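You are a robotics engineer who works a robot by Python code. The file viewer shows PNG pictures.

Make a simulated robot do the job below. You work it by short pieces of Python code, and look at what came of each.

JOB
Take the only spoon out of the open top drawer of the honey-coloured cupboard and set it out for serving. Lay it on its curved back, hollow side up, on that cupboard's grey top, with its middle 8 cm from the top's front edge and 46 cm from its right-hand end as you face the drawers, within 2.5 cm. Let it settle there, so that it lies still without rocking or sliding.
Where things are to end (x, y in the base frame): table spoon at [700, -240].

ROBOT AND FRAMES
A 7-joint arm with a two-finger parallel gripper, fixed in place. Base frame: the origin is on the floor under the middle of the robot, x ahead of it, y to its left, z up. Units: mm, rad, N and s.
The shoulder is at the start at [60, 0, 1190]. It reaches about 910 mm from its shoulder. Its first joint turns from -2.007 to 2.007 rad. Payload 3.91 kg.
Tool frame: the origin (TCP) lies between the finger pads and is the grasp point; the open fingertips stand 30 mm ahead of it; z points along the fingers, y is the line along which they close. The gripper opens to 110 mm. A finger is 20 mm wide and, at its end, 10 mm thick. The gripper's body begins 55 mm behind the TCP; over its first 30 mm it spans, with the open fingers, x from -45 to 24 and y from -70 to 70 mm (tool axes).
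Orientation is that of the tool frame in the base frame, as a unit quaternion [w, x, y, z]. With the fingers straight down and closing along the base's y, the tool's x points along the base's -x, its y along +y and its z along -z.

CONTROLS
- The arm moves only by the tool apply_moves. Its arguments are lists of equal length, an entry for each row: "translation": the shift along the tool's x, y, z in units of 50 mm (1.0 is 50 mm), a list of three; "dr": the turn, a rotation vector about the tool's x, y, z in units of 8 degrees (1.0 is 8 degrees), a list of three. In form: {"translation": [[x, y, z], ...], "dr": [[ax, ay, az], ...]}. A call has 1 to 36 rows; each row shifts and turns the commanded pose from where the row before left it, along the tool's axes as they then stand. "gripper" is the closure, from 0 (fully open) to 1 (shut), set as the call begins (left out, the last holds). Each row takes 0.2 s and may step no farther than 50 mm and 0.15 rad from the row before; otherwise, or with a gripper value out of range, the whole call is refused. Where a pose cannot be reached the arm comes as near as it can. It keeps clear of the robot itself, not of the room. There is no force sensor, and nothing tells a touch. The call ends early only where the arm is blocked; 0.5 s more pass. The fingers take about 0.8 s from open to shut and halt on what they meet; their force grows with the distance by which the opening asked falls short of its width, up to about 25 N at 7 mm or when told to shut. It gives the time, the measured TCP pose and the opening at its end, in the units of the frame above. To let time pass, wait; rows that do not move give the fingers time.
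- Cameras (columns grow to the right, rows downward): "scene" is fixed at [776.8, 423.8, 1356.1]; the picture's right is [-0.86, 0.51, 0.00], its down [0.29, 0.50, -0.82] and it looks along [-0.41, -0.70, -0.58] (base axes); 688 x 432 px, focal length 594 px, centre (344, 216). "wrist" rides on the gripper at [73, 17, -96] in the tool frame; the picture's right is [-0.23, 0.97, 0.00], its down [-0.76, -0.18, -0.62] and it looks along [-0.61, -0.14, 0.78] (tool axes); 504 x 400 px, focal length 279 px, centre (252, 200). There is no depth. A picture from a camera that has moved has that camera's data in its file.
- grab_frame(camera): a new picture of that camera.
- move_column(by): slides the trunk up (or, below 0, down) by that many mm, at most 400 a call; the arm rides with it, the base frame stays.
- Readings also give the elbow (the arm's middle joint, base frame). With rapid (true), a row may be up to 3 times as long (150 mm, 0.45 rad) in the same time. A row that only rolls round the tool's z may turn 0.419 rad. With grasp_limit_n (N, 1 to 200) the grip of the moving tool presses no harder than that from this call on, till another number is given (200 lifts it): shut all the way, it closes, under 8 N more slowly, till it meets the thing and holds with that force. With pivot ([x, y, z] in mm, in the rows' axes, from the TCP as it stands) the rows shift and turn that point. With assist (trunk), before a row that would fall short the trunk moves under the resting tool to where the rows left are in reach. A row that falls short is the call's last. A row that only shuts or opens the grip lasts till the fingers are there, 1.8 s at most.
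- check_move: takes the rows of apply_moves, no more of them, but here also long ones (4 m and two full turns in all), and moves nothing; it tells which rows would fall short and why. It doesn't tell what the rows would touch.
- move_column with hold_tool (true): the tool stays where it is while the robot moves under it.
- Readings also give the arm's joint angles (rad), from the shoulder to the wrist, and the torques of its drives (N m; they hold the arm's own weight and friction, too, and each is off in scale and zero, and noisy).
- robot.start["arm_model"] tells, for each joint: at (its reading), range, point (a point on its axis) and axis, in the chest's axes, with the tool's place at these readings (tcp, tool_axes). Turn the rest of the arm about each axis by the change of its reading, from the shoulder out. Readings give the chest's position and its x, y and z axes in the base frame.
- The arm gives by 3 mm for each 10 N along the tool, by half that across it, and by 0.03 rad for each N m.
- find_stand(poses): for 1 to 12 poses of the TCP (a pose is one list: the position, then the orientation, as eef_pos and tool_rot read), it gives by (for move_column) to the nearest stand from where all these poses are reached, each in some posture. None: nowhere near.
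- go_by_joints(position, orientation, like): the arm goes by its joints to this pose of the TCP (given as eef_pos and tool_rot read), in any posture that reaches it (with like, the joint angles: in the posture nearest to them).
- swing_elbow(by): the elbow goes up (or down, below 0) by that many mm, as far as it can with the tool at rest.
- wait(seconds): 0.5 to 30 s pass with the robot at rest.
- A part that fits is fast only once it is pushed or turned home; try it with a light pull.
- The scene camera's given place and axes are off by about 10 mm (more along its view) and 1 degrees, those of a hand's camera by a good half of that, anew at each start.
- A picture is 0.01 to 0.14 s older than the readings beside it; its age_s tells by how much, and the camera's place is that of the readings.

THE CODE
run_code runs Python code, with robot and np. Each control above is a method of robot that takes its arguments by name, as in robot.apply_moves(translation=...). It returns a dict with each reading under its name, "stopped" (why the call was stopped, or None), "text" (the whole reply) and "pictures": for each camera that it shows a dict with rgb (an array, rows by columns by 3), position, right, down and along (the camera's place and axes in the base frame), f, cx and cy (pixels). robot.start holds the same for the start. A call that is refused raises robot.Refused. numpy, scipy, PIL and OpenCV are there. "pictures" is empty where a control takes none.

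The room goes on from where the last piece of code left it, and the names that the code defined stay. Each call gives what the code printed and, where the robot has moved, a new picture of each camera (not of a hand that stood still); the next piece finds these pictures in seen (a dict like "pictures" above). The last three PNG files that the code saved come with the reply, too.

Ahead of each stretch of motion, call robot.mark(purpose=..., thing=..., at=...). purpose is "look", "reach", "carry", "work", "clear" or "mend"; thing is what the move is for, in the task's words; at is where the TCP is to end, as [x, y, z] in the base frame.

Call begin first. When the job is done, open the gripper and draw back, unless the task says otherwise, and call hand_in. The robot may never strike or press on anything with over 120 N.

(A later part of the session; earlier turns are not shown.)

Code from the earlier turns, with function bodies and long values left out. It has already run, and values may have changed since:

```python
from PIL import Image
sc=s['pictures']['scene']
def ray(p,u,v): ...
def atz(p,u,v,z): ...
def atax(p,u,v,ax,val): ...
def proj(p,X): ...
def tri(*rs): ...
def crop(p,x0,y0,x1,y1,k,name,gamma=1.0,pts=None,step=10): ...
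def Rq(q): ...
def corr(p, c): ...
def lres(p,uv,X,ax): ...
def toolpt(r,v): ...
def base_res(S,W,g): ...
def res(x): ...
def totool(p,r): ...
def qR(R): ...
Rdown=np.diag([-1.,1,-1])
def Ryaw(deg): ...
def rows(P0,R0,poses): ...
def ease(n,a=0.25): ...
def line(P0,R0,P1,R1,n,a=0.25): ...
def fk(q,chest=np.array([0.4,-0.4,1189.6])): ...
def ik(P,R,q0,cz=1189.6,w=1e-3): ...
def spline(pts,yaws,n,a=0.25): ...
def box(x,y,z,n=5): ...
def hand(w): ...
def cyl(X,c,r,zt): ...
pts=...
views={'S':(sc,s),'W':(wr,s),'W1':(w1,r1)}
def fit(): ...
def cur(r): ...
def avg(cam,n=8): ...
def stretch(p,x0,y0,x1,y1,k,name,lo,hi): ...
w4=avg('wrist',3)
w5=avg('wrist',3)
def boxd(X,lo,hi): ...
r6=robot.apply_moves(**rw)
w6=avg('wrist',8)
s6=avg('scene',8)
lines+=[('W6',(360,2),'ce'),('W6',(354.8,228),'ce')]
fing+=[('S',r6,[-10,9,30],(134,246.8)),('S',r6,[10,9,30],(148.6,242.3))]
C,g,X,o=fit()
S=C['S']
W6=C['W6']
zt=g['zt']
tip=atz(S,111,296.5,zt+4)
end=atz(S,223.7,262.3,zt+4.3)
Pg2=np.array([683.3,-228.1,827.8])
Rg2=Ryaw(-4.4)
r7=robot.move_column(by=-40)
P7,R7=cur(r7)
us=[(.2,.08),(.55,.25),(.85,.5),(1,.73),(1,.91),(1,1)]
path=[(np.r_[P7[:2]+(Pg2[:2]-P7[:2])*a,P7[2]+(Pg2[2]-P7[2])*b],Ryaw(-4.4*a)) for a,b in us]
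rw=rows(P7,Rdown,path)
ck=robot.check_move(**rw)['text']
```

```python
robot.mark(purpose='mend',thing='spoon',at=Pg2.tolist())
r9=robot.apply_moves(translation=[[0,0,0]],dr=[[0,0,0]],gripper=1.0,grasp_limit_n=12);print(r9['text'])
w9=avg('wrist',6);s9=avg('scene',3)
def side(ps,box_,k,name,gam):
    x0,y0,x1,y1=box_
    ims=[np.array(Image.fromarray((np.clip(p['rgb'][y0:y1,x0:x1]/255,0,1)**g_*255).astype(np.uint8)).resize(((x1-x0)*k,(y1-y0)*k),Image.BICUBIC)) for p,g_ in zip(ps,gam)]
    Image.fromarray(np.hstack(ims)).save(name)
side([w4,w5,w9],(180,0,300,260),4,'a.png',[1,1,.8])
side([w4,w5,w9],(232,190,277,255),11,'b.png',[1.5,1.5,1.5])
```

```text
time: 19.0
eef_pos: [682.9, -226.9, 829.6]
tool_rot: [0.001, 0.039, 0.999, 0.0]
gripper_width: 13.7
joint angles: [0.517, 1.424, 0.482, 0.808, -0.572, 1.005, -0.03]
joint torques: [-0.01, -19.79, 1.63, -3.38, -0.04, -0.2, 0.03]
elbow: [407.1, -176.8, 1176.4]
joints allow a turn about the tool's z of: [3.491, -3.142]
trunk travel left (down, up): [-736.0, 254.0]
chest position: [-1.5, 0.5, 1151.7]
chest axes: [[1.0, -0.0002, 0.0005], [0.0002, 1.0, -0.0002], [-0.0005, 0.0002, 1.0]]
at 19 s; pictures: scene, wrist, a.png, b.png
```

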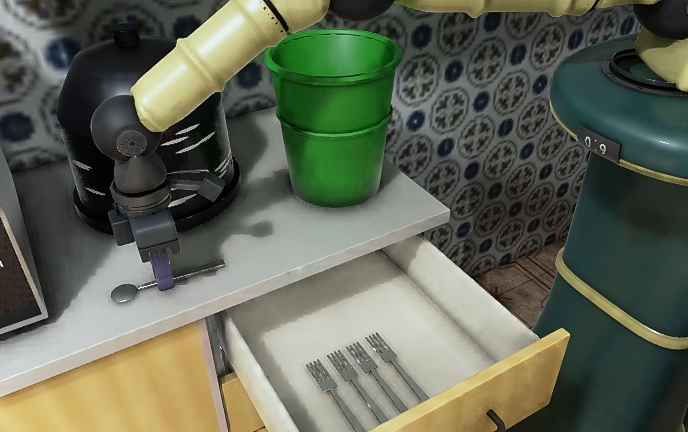

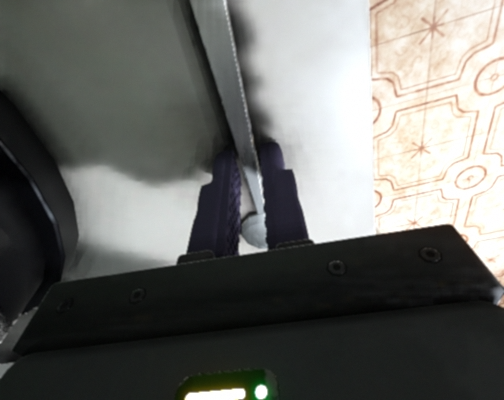

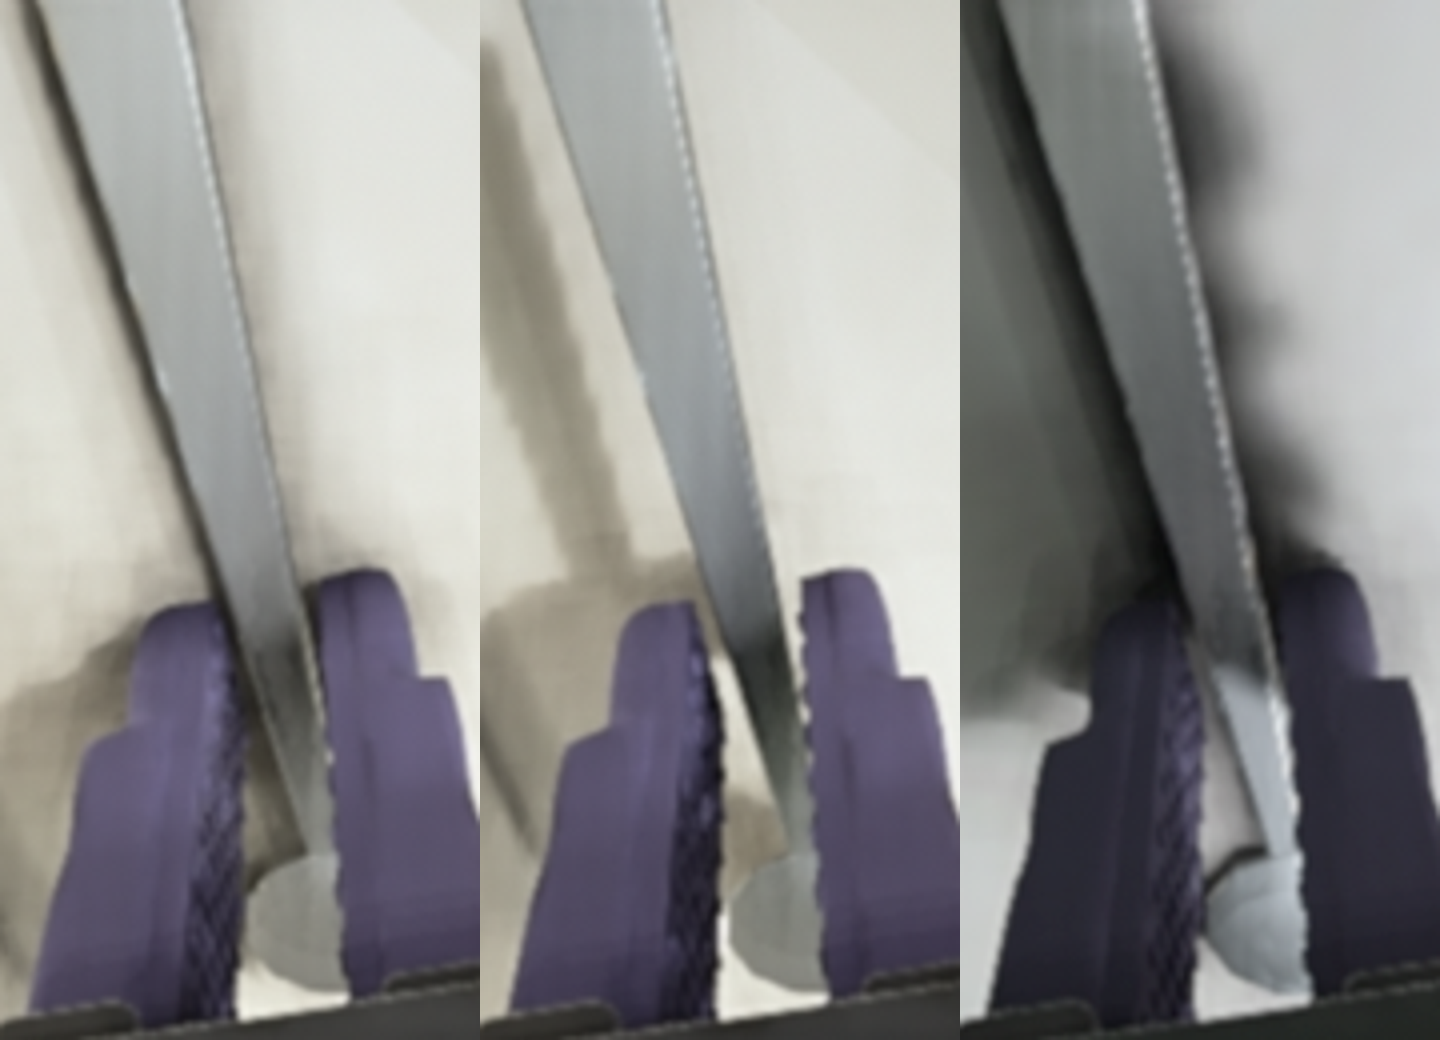

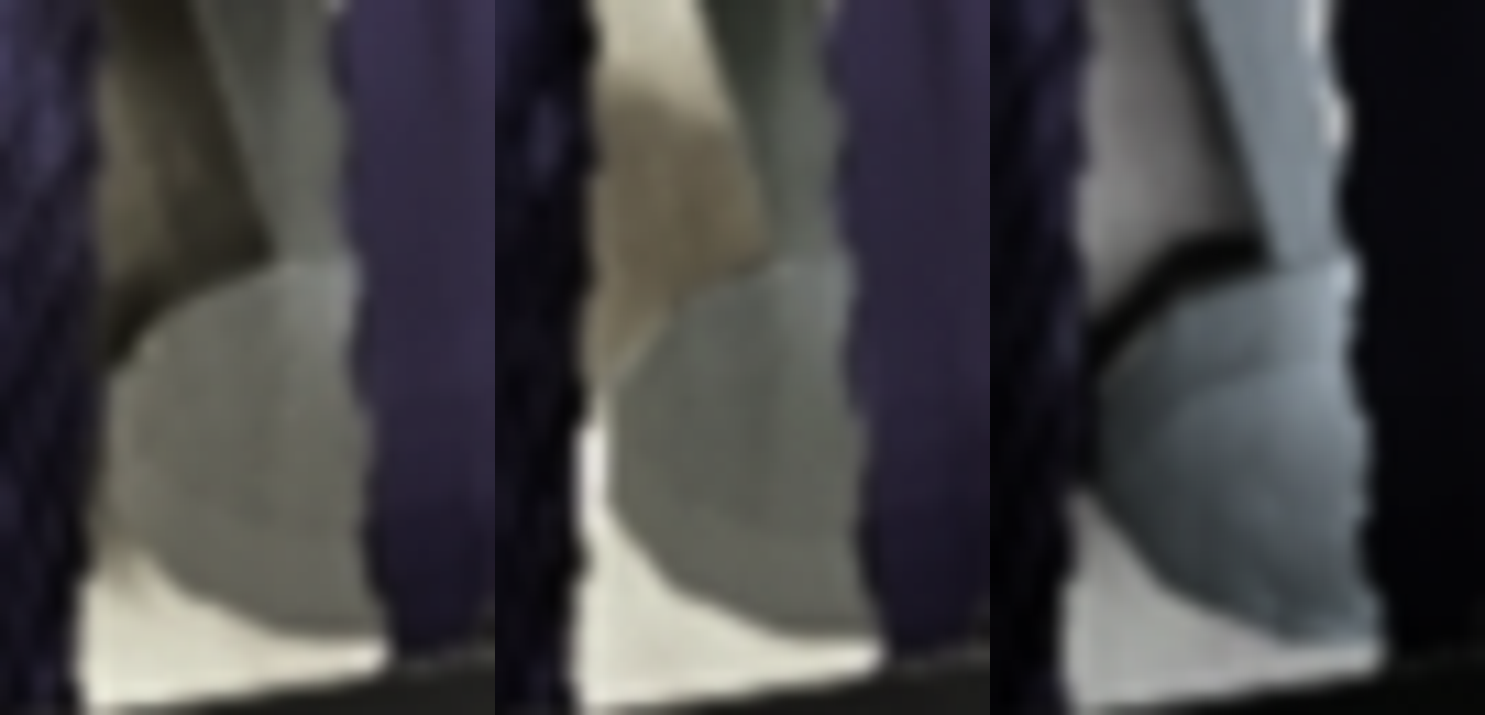

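```python
P9,_=cur(r9)
d=np.array([701.8-P9[0],-240.3-P9[1],0])
base=np.array([P9[0],P9[1],827.8])
path=[(base+d*a+[0,0,h],Rg2) for a,h in [(0,5),(.15,8),(.5,8.5),(.85,7),(1,4),(1,2)]]
rw=rows(base,Rg2,path)
ck=robot.check_move(**rw)['text'];print(ck)
if ck.startswith('every'):
    robot.mark(purpose='carry',thing='spoon',at=[701.8,-240.3,829.8])
    r10=robot.apply_moves(**rw);print(r10['text'])
    w10=avg('wrist',3);s10=avg('scene',3)
    side([w9,w10],(180,0,300,260),4,'a.png',[.8,.8])
    crop(s10,70,200,230,320,8,'b.png',1)
```

```text
every row is in reach
time: 20.5
eef_pos: [702.4, -240.9, 830.3]
tool_rot: [0.001, 0.039, 0.999, 0.0]
gripper_width: 13.3
joint angles: [0.473, 1.529, 0.497, 0.536, -0.55, 1.145, -0.124]
joint torques: [-0.14, -23.55, 1.97, -4.25, -0.12, -0.09, -0.04]
elbow: [414.3, -160.5, 1130.2]
joints allow a turn about the tool's z of: [3.316, -2.967]
trunk travel left (down, up): [-736.0, 254.0]
chest position: [-1.2, 0.5, 1151.7]
chest axes: [[1.0, -0.0002, 0.0001], [0.0002, 1.0, -0.0002], [-0.0001, 0.0002, 1.0]]
at 20 s; pictures: scene, wrist, a.png, b.png
```

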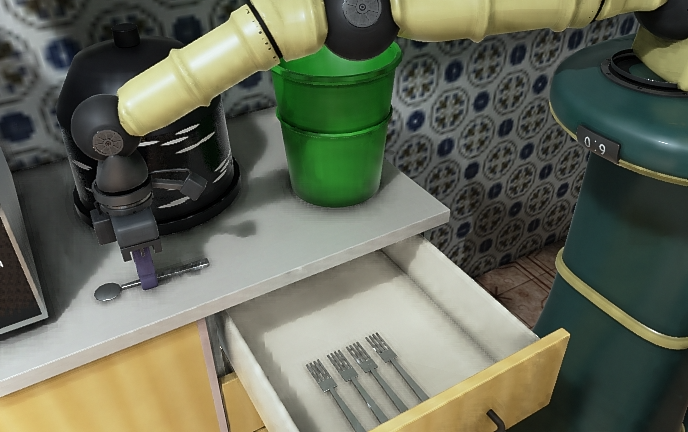

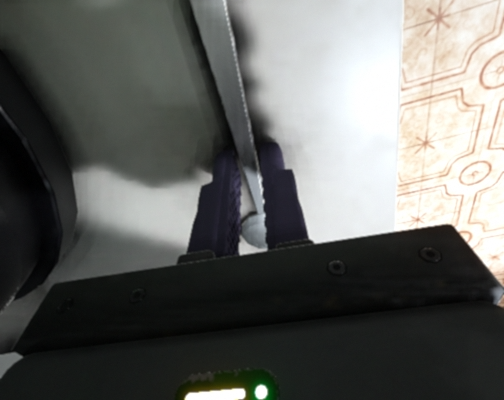

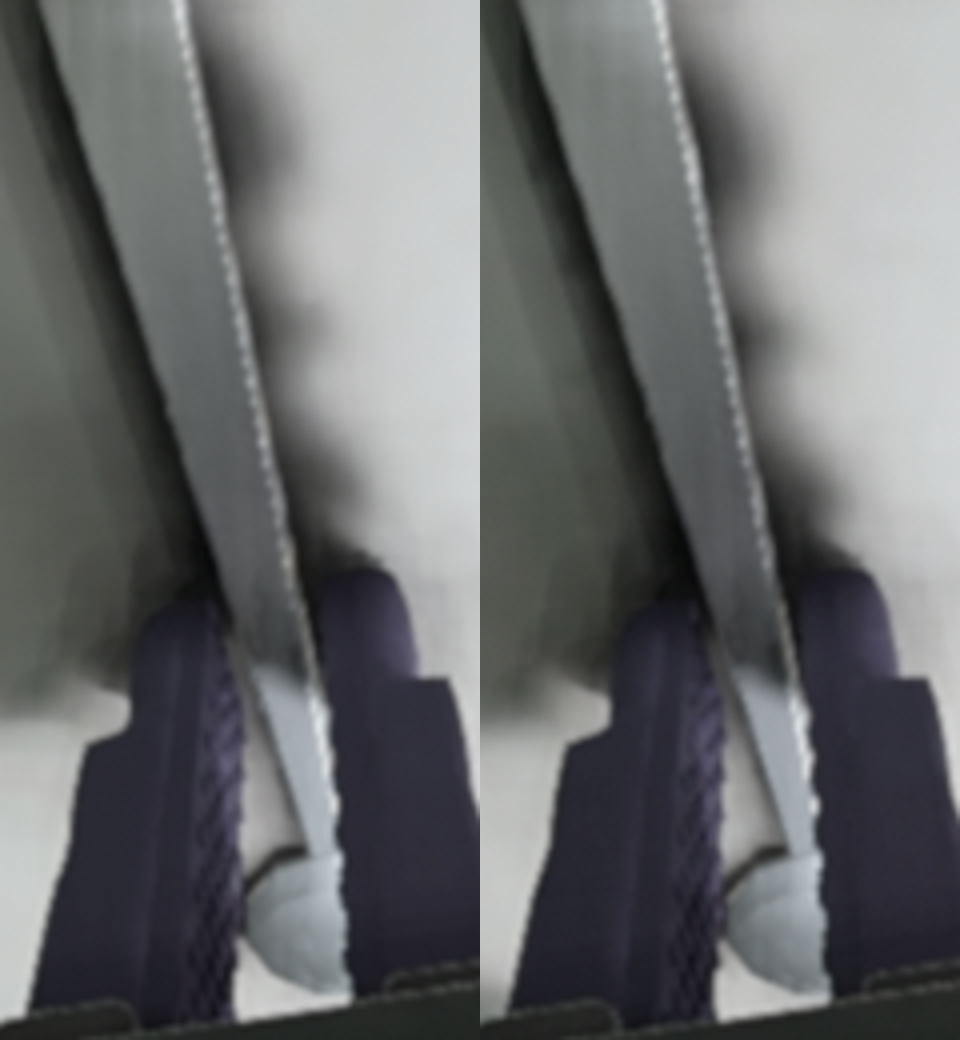

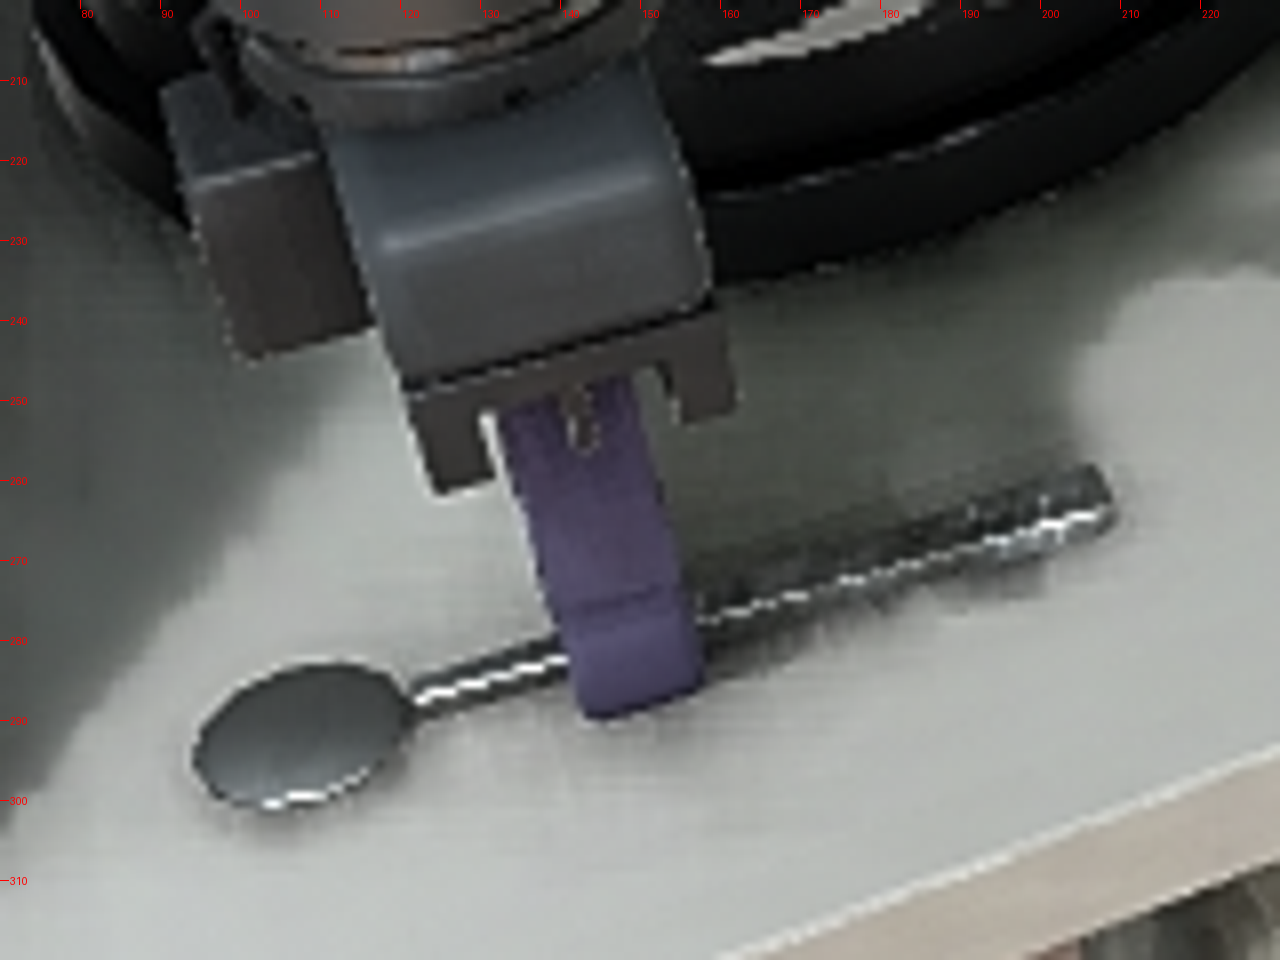

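```python
P10,_=cur(r10)
Pe=np.array([665,-205,940.])
path=[(P10,Rg2),(P10,Rg2)]+spline([P10,P10+[-4,3,45],Pe],[-4.4,-4.4],7,a=.35)
rw=rows(P10,Rg2,path)
ck=robot.check_move(**rw)['text'];print(ck,[p.round() for p,_ in path])
if ck.startswith('every'):
    robot.mark(purpose='clear',thing='spoon',at=Pe.tolist())
    r11=robot.apply_moves(**rw,gripper=0.0);print(r11['text'])
    w11=avg('wrist',4);s11=avg('scene',4)
    crop(s11,70,230,230,320,8,'a.png',1)
    crop(w11,120,0,400,260,4,'b.png',1.5)
```

```text
every row is in reach [array([ 702., -241.,  830.]), array([ 702., -241.,  830.]), array([ 702., -241.,  839.]), array([ 701., -240.,  857.]), array([ 697., -237.,  880.]), array([ 689., -229.,  901.]), array([ 679., -219.,  920.]), array([ 669., -209.,  934.]), array([ 665., -205.,  940.])]
time: 23.3
eef_pos: [664.9, -205.4, 938.4]
tool_rot: [0.001, 0.039, 0.999, 0.0]
gripper_width: 109.9
joint angles: [0.559, 1.15, 0.515, 1.096, -0.553, 1.021, 0.059]
joint torques: [-1.09, -23.25, 3.22, -4.44, 0.06, 0.03, -0.03]
elbow: [381.6, -178.4, 1280.1]
joints allow a turn about the tool's z of: [3.665, -3.316]
trunk travel left (down, up): [-736.0, 254.0]
chest position: [-0.6, -0.2, 1150.8]
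chest axes: [[1.0, 0.0002, -0.0001], [-0.0002, 1.0, -0.0001], [0.0001, 0.0001, 1.0]]
at 23 s; pictures: scene, wrist, a.png, b.png
```

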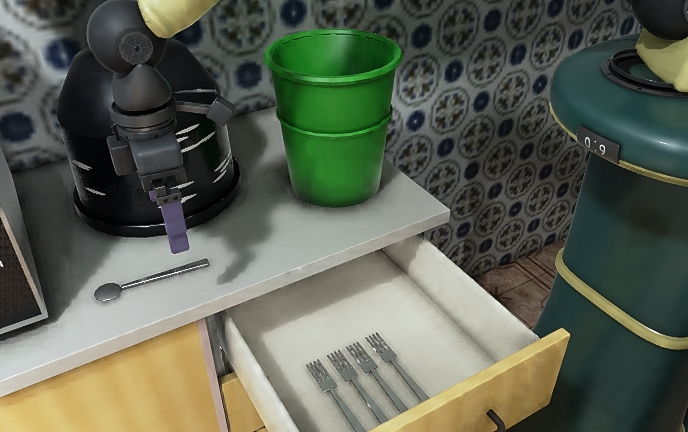

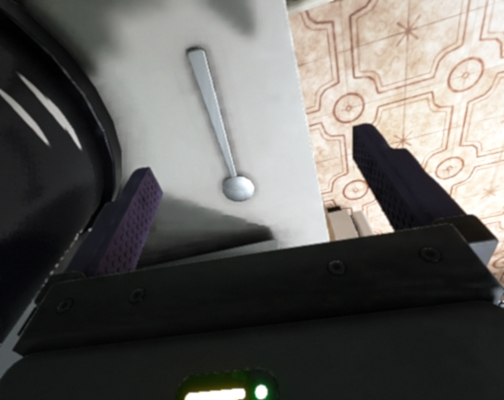

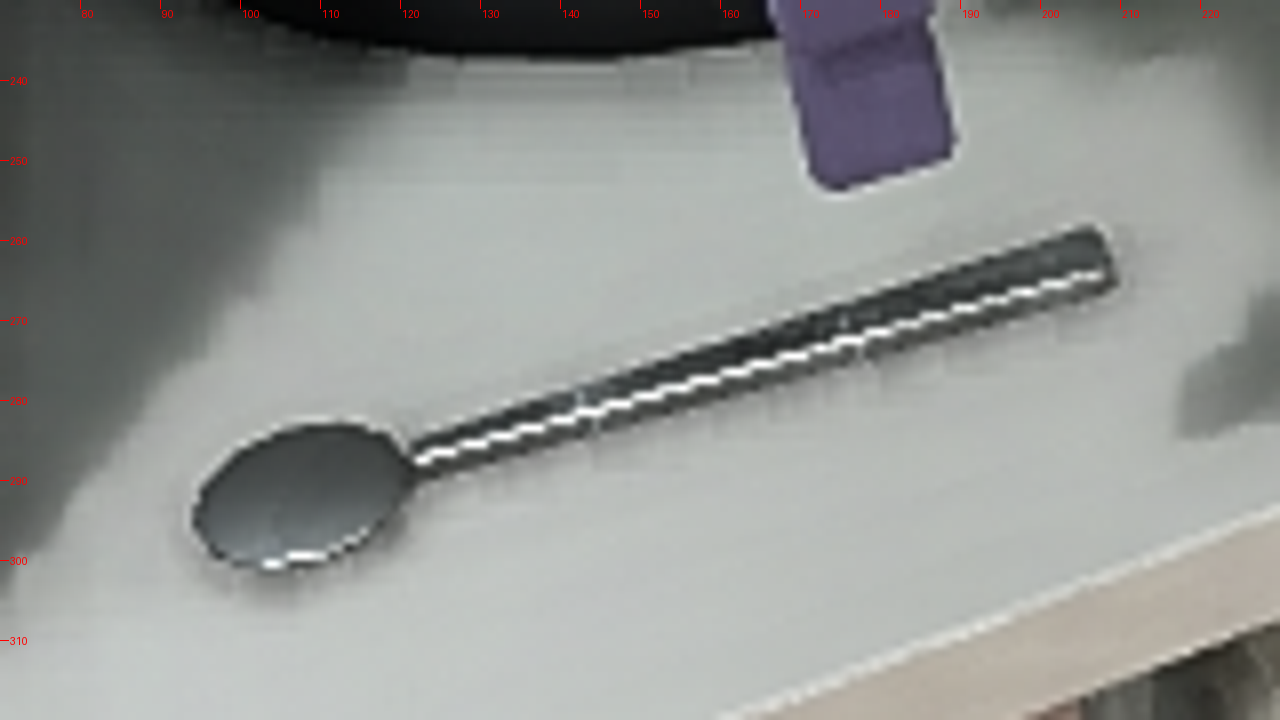

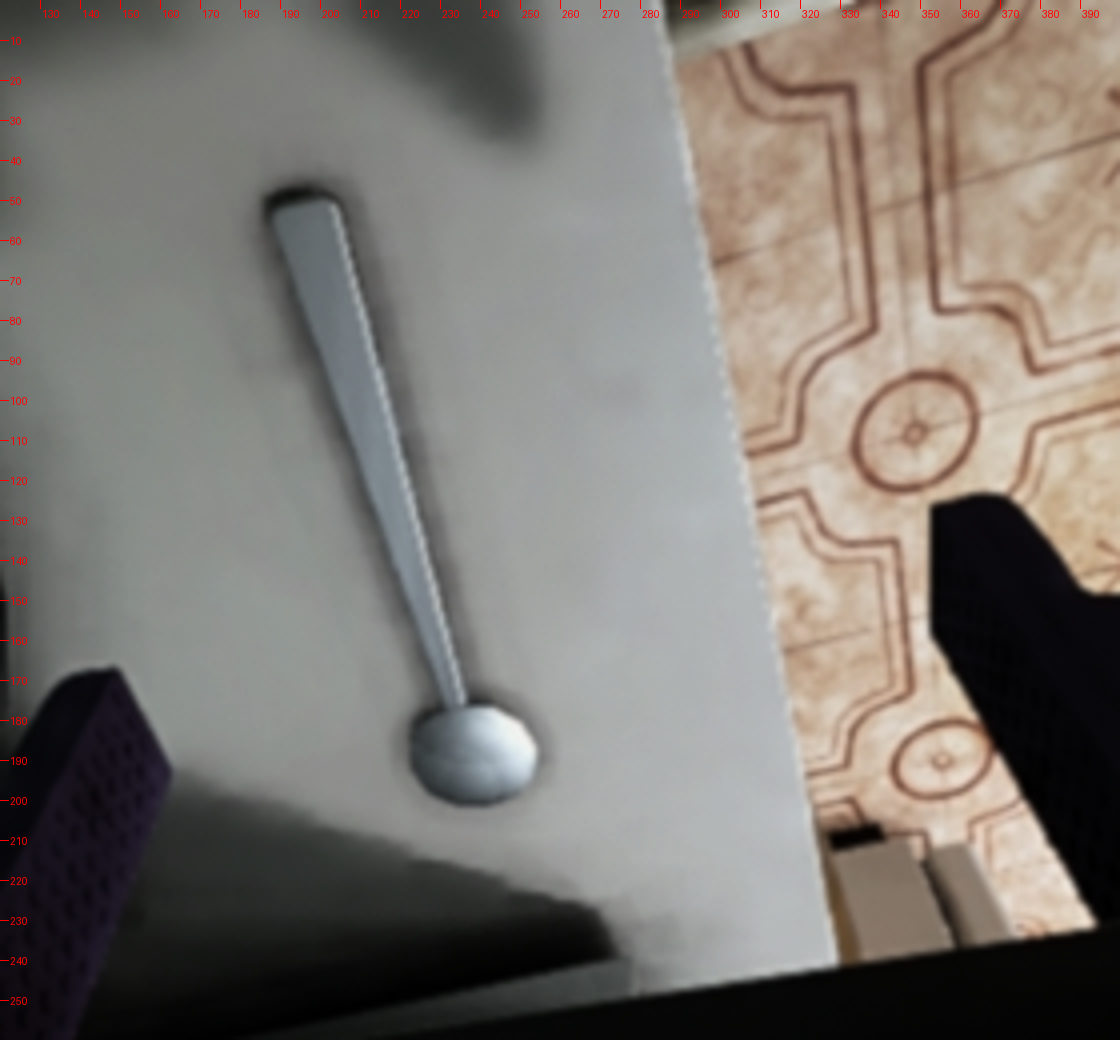

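```python
import time
W11=corr(w11,o.x[6:12])
for nm,p,a,b in [('scene',S,(94.3,295.3),(208,261.2)),('wrist',W11,(241,201),(196,50))]:
    t,e=atz(p,*a,zt+4),atz(p,*b,zt+4.3);m=(t+e)/2
    print(nm,m.round(1),'from front',round(g['yf']-m[1],1),'from right end',round(m[0]-g['xr'],1))
time.sleep(2)
w12=avg('wrist',4);s12=avg('scene',4)
print('spoon change',np.abs(w12['f32']-w11['f32'])[40:210,180:260].max(),np.abs(w12['f32']-w11['f32'])[40:210,180:260].mean())
im=np.vstack([sc['rgb'],s12['rgb'],np.clip(np.abs(sc['rgb']-s12['f32'])*3,0,255).astype(np.uint8)]);Image.fromarray(im).save('a.png')
```

```text
scene [ 696.  -241.4  801.7] from front 80.1 from right end 455.3
wrist [ 696.  -240.4  801.7] from front 79.0 from right end 455.2
spoon change 7.25 4.135263480392157
at 23 s; pictures: a.png
```

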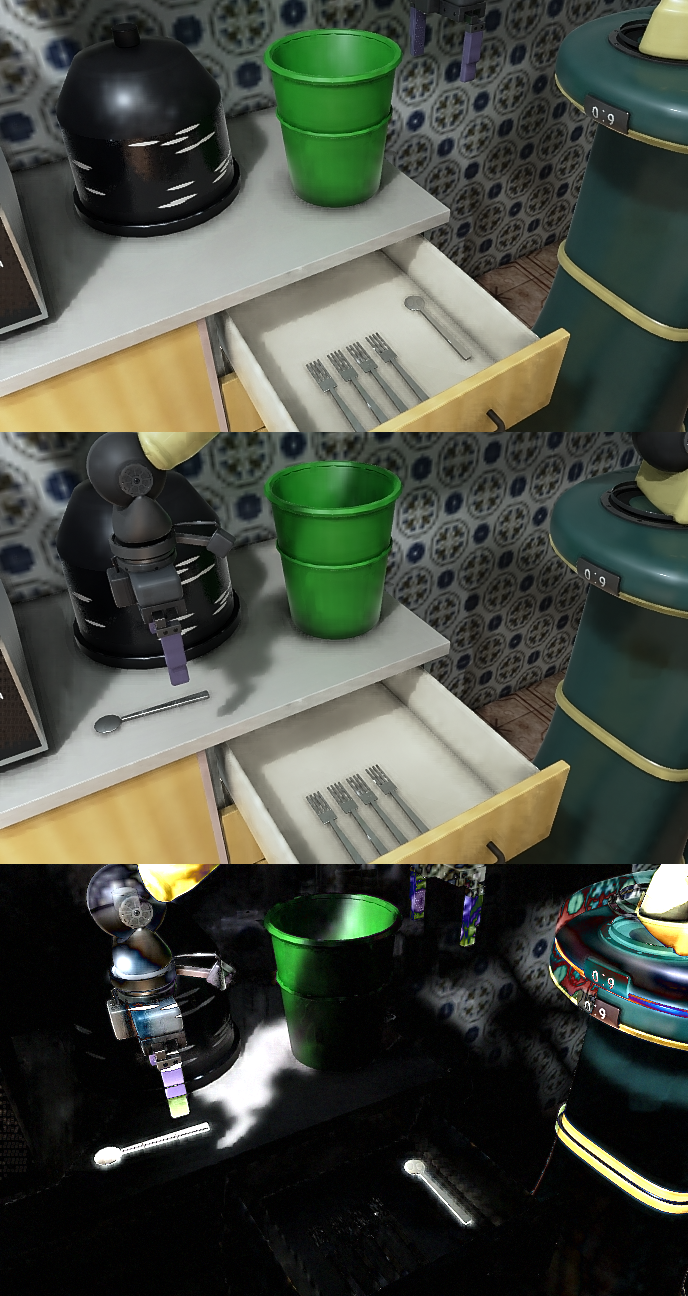

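Request:
hand_in()

```text
Handed in.
```

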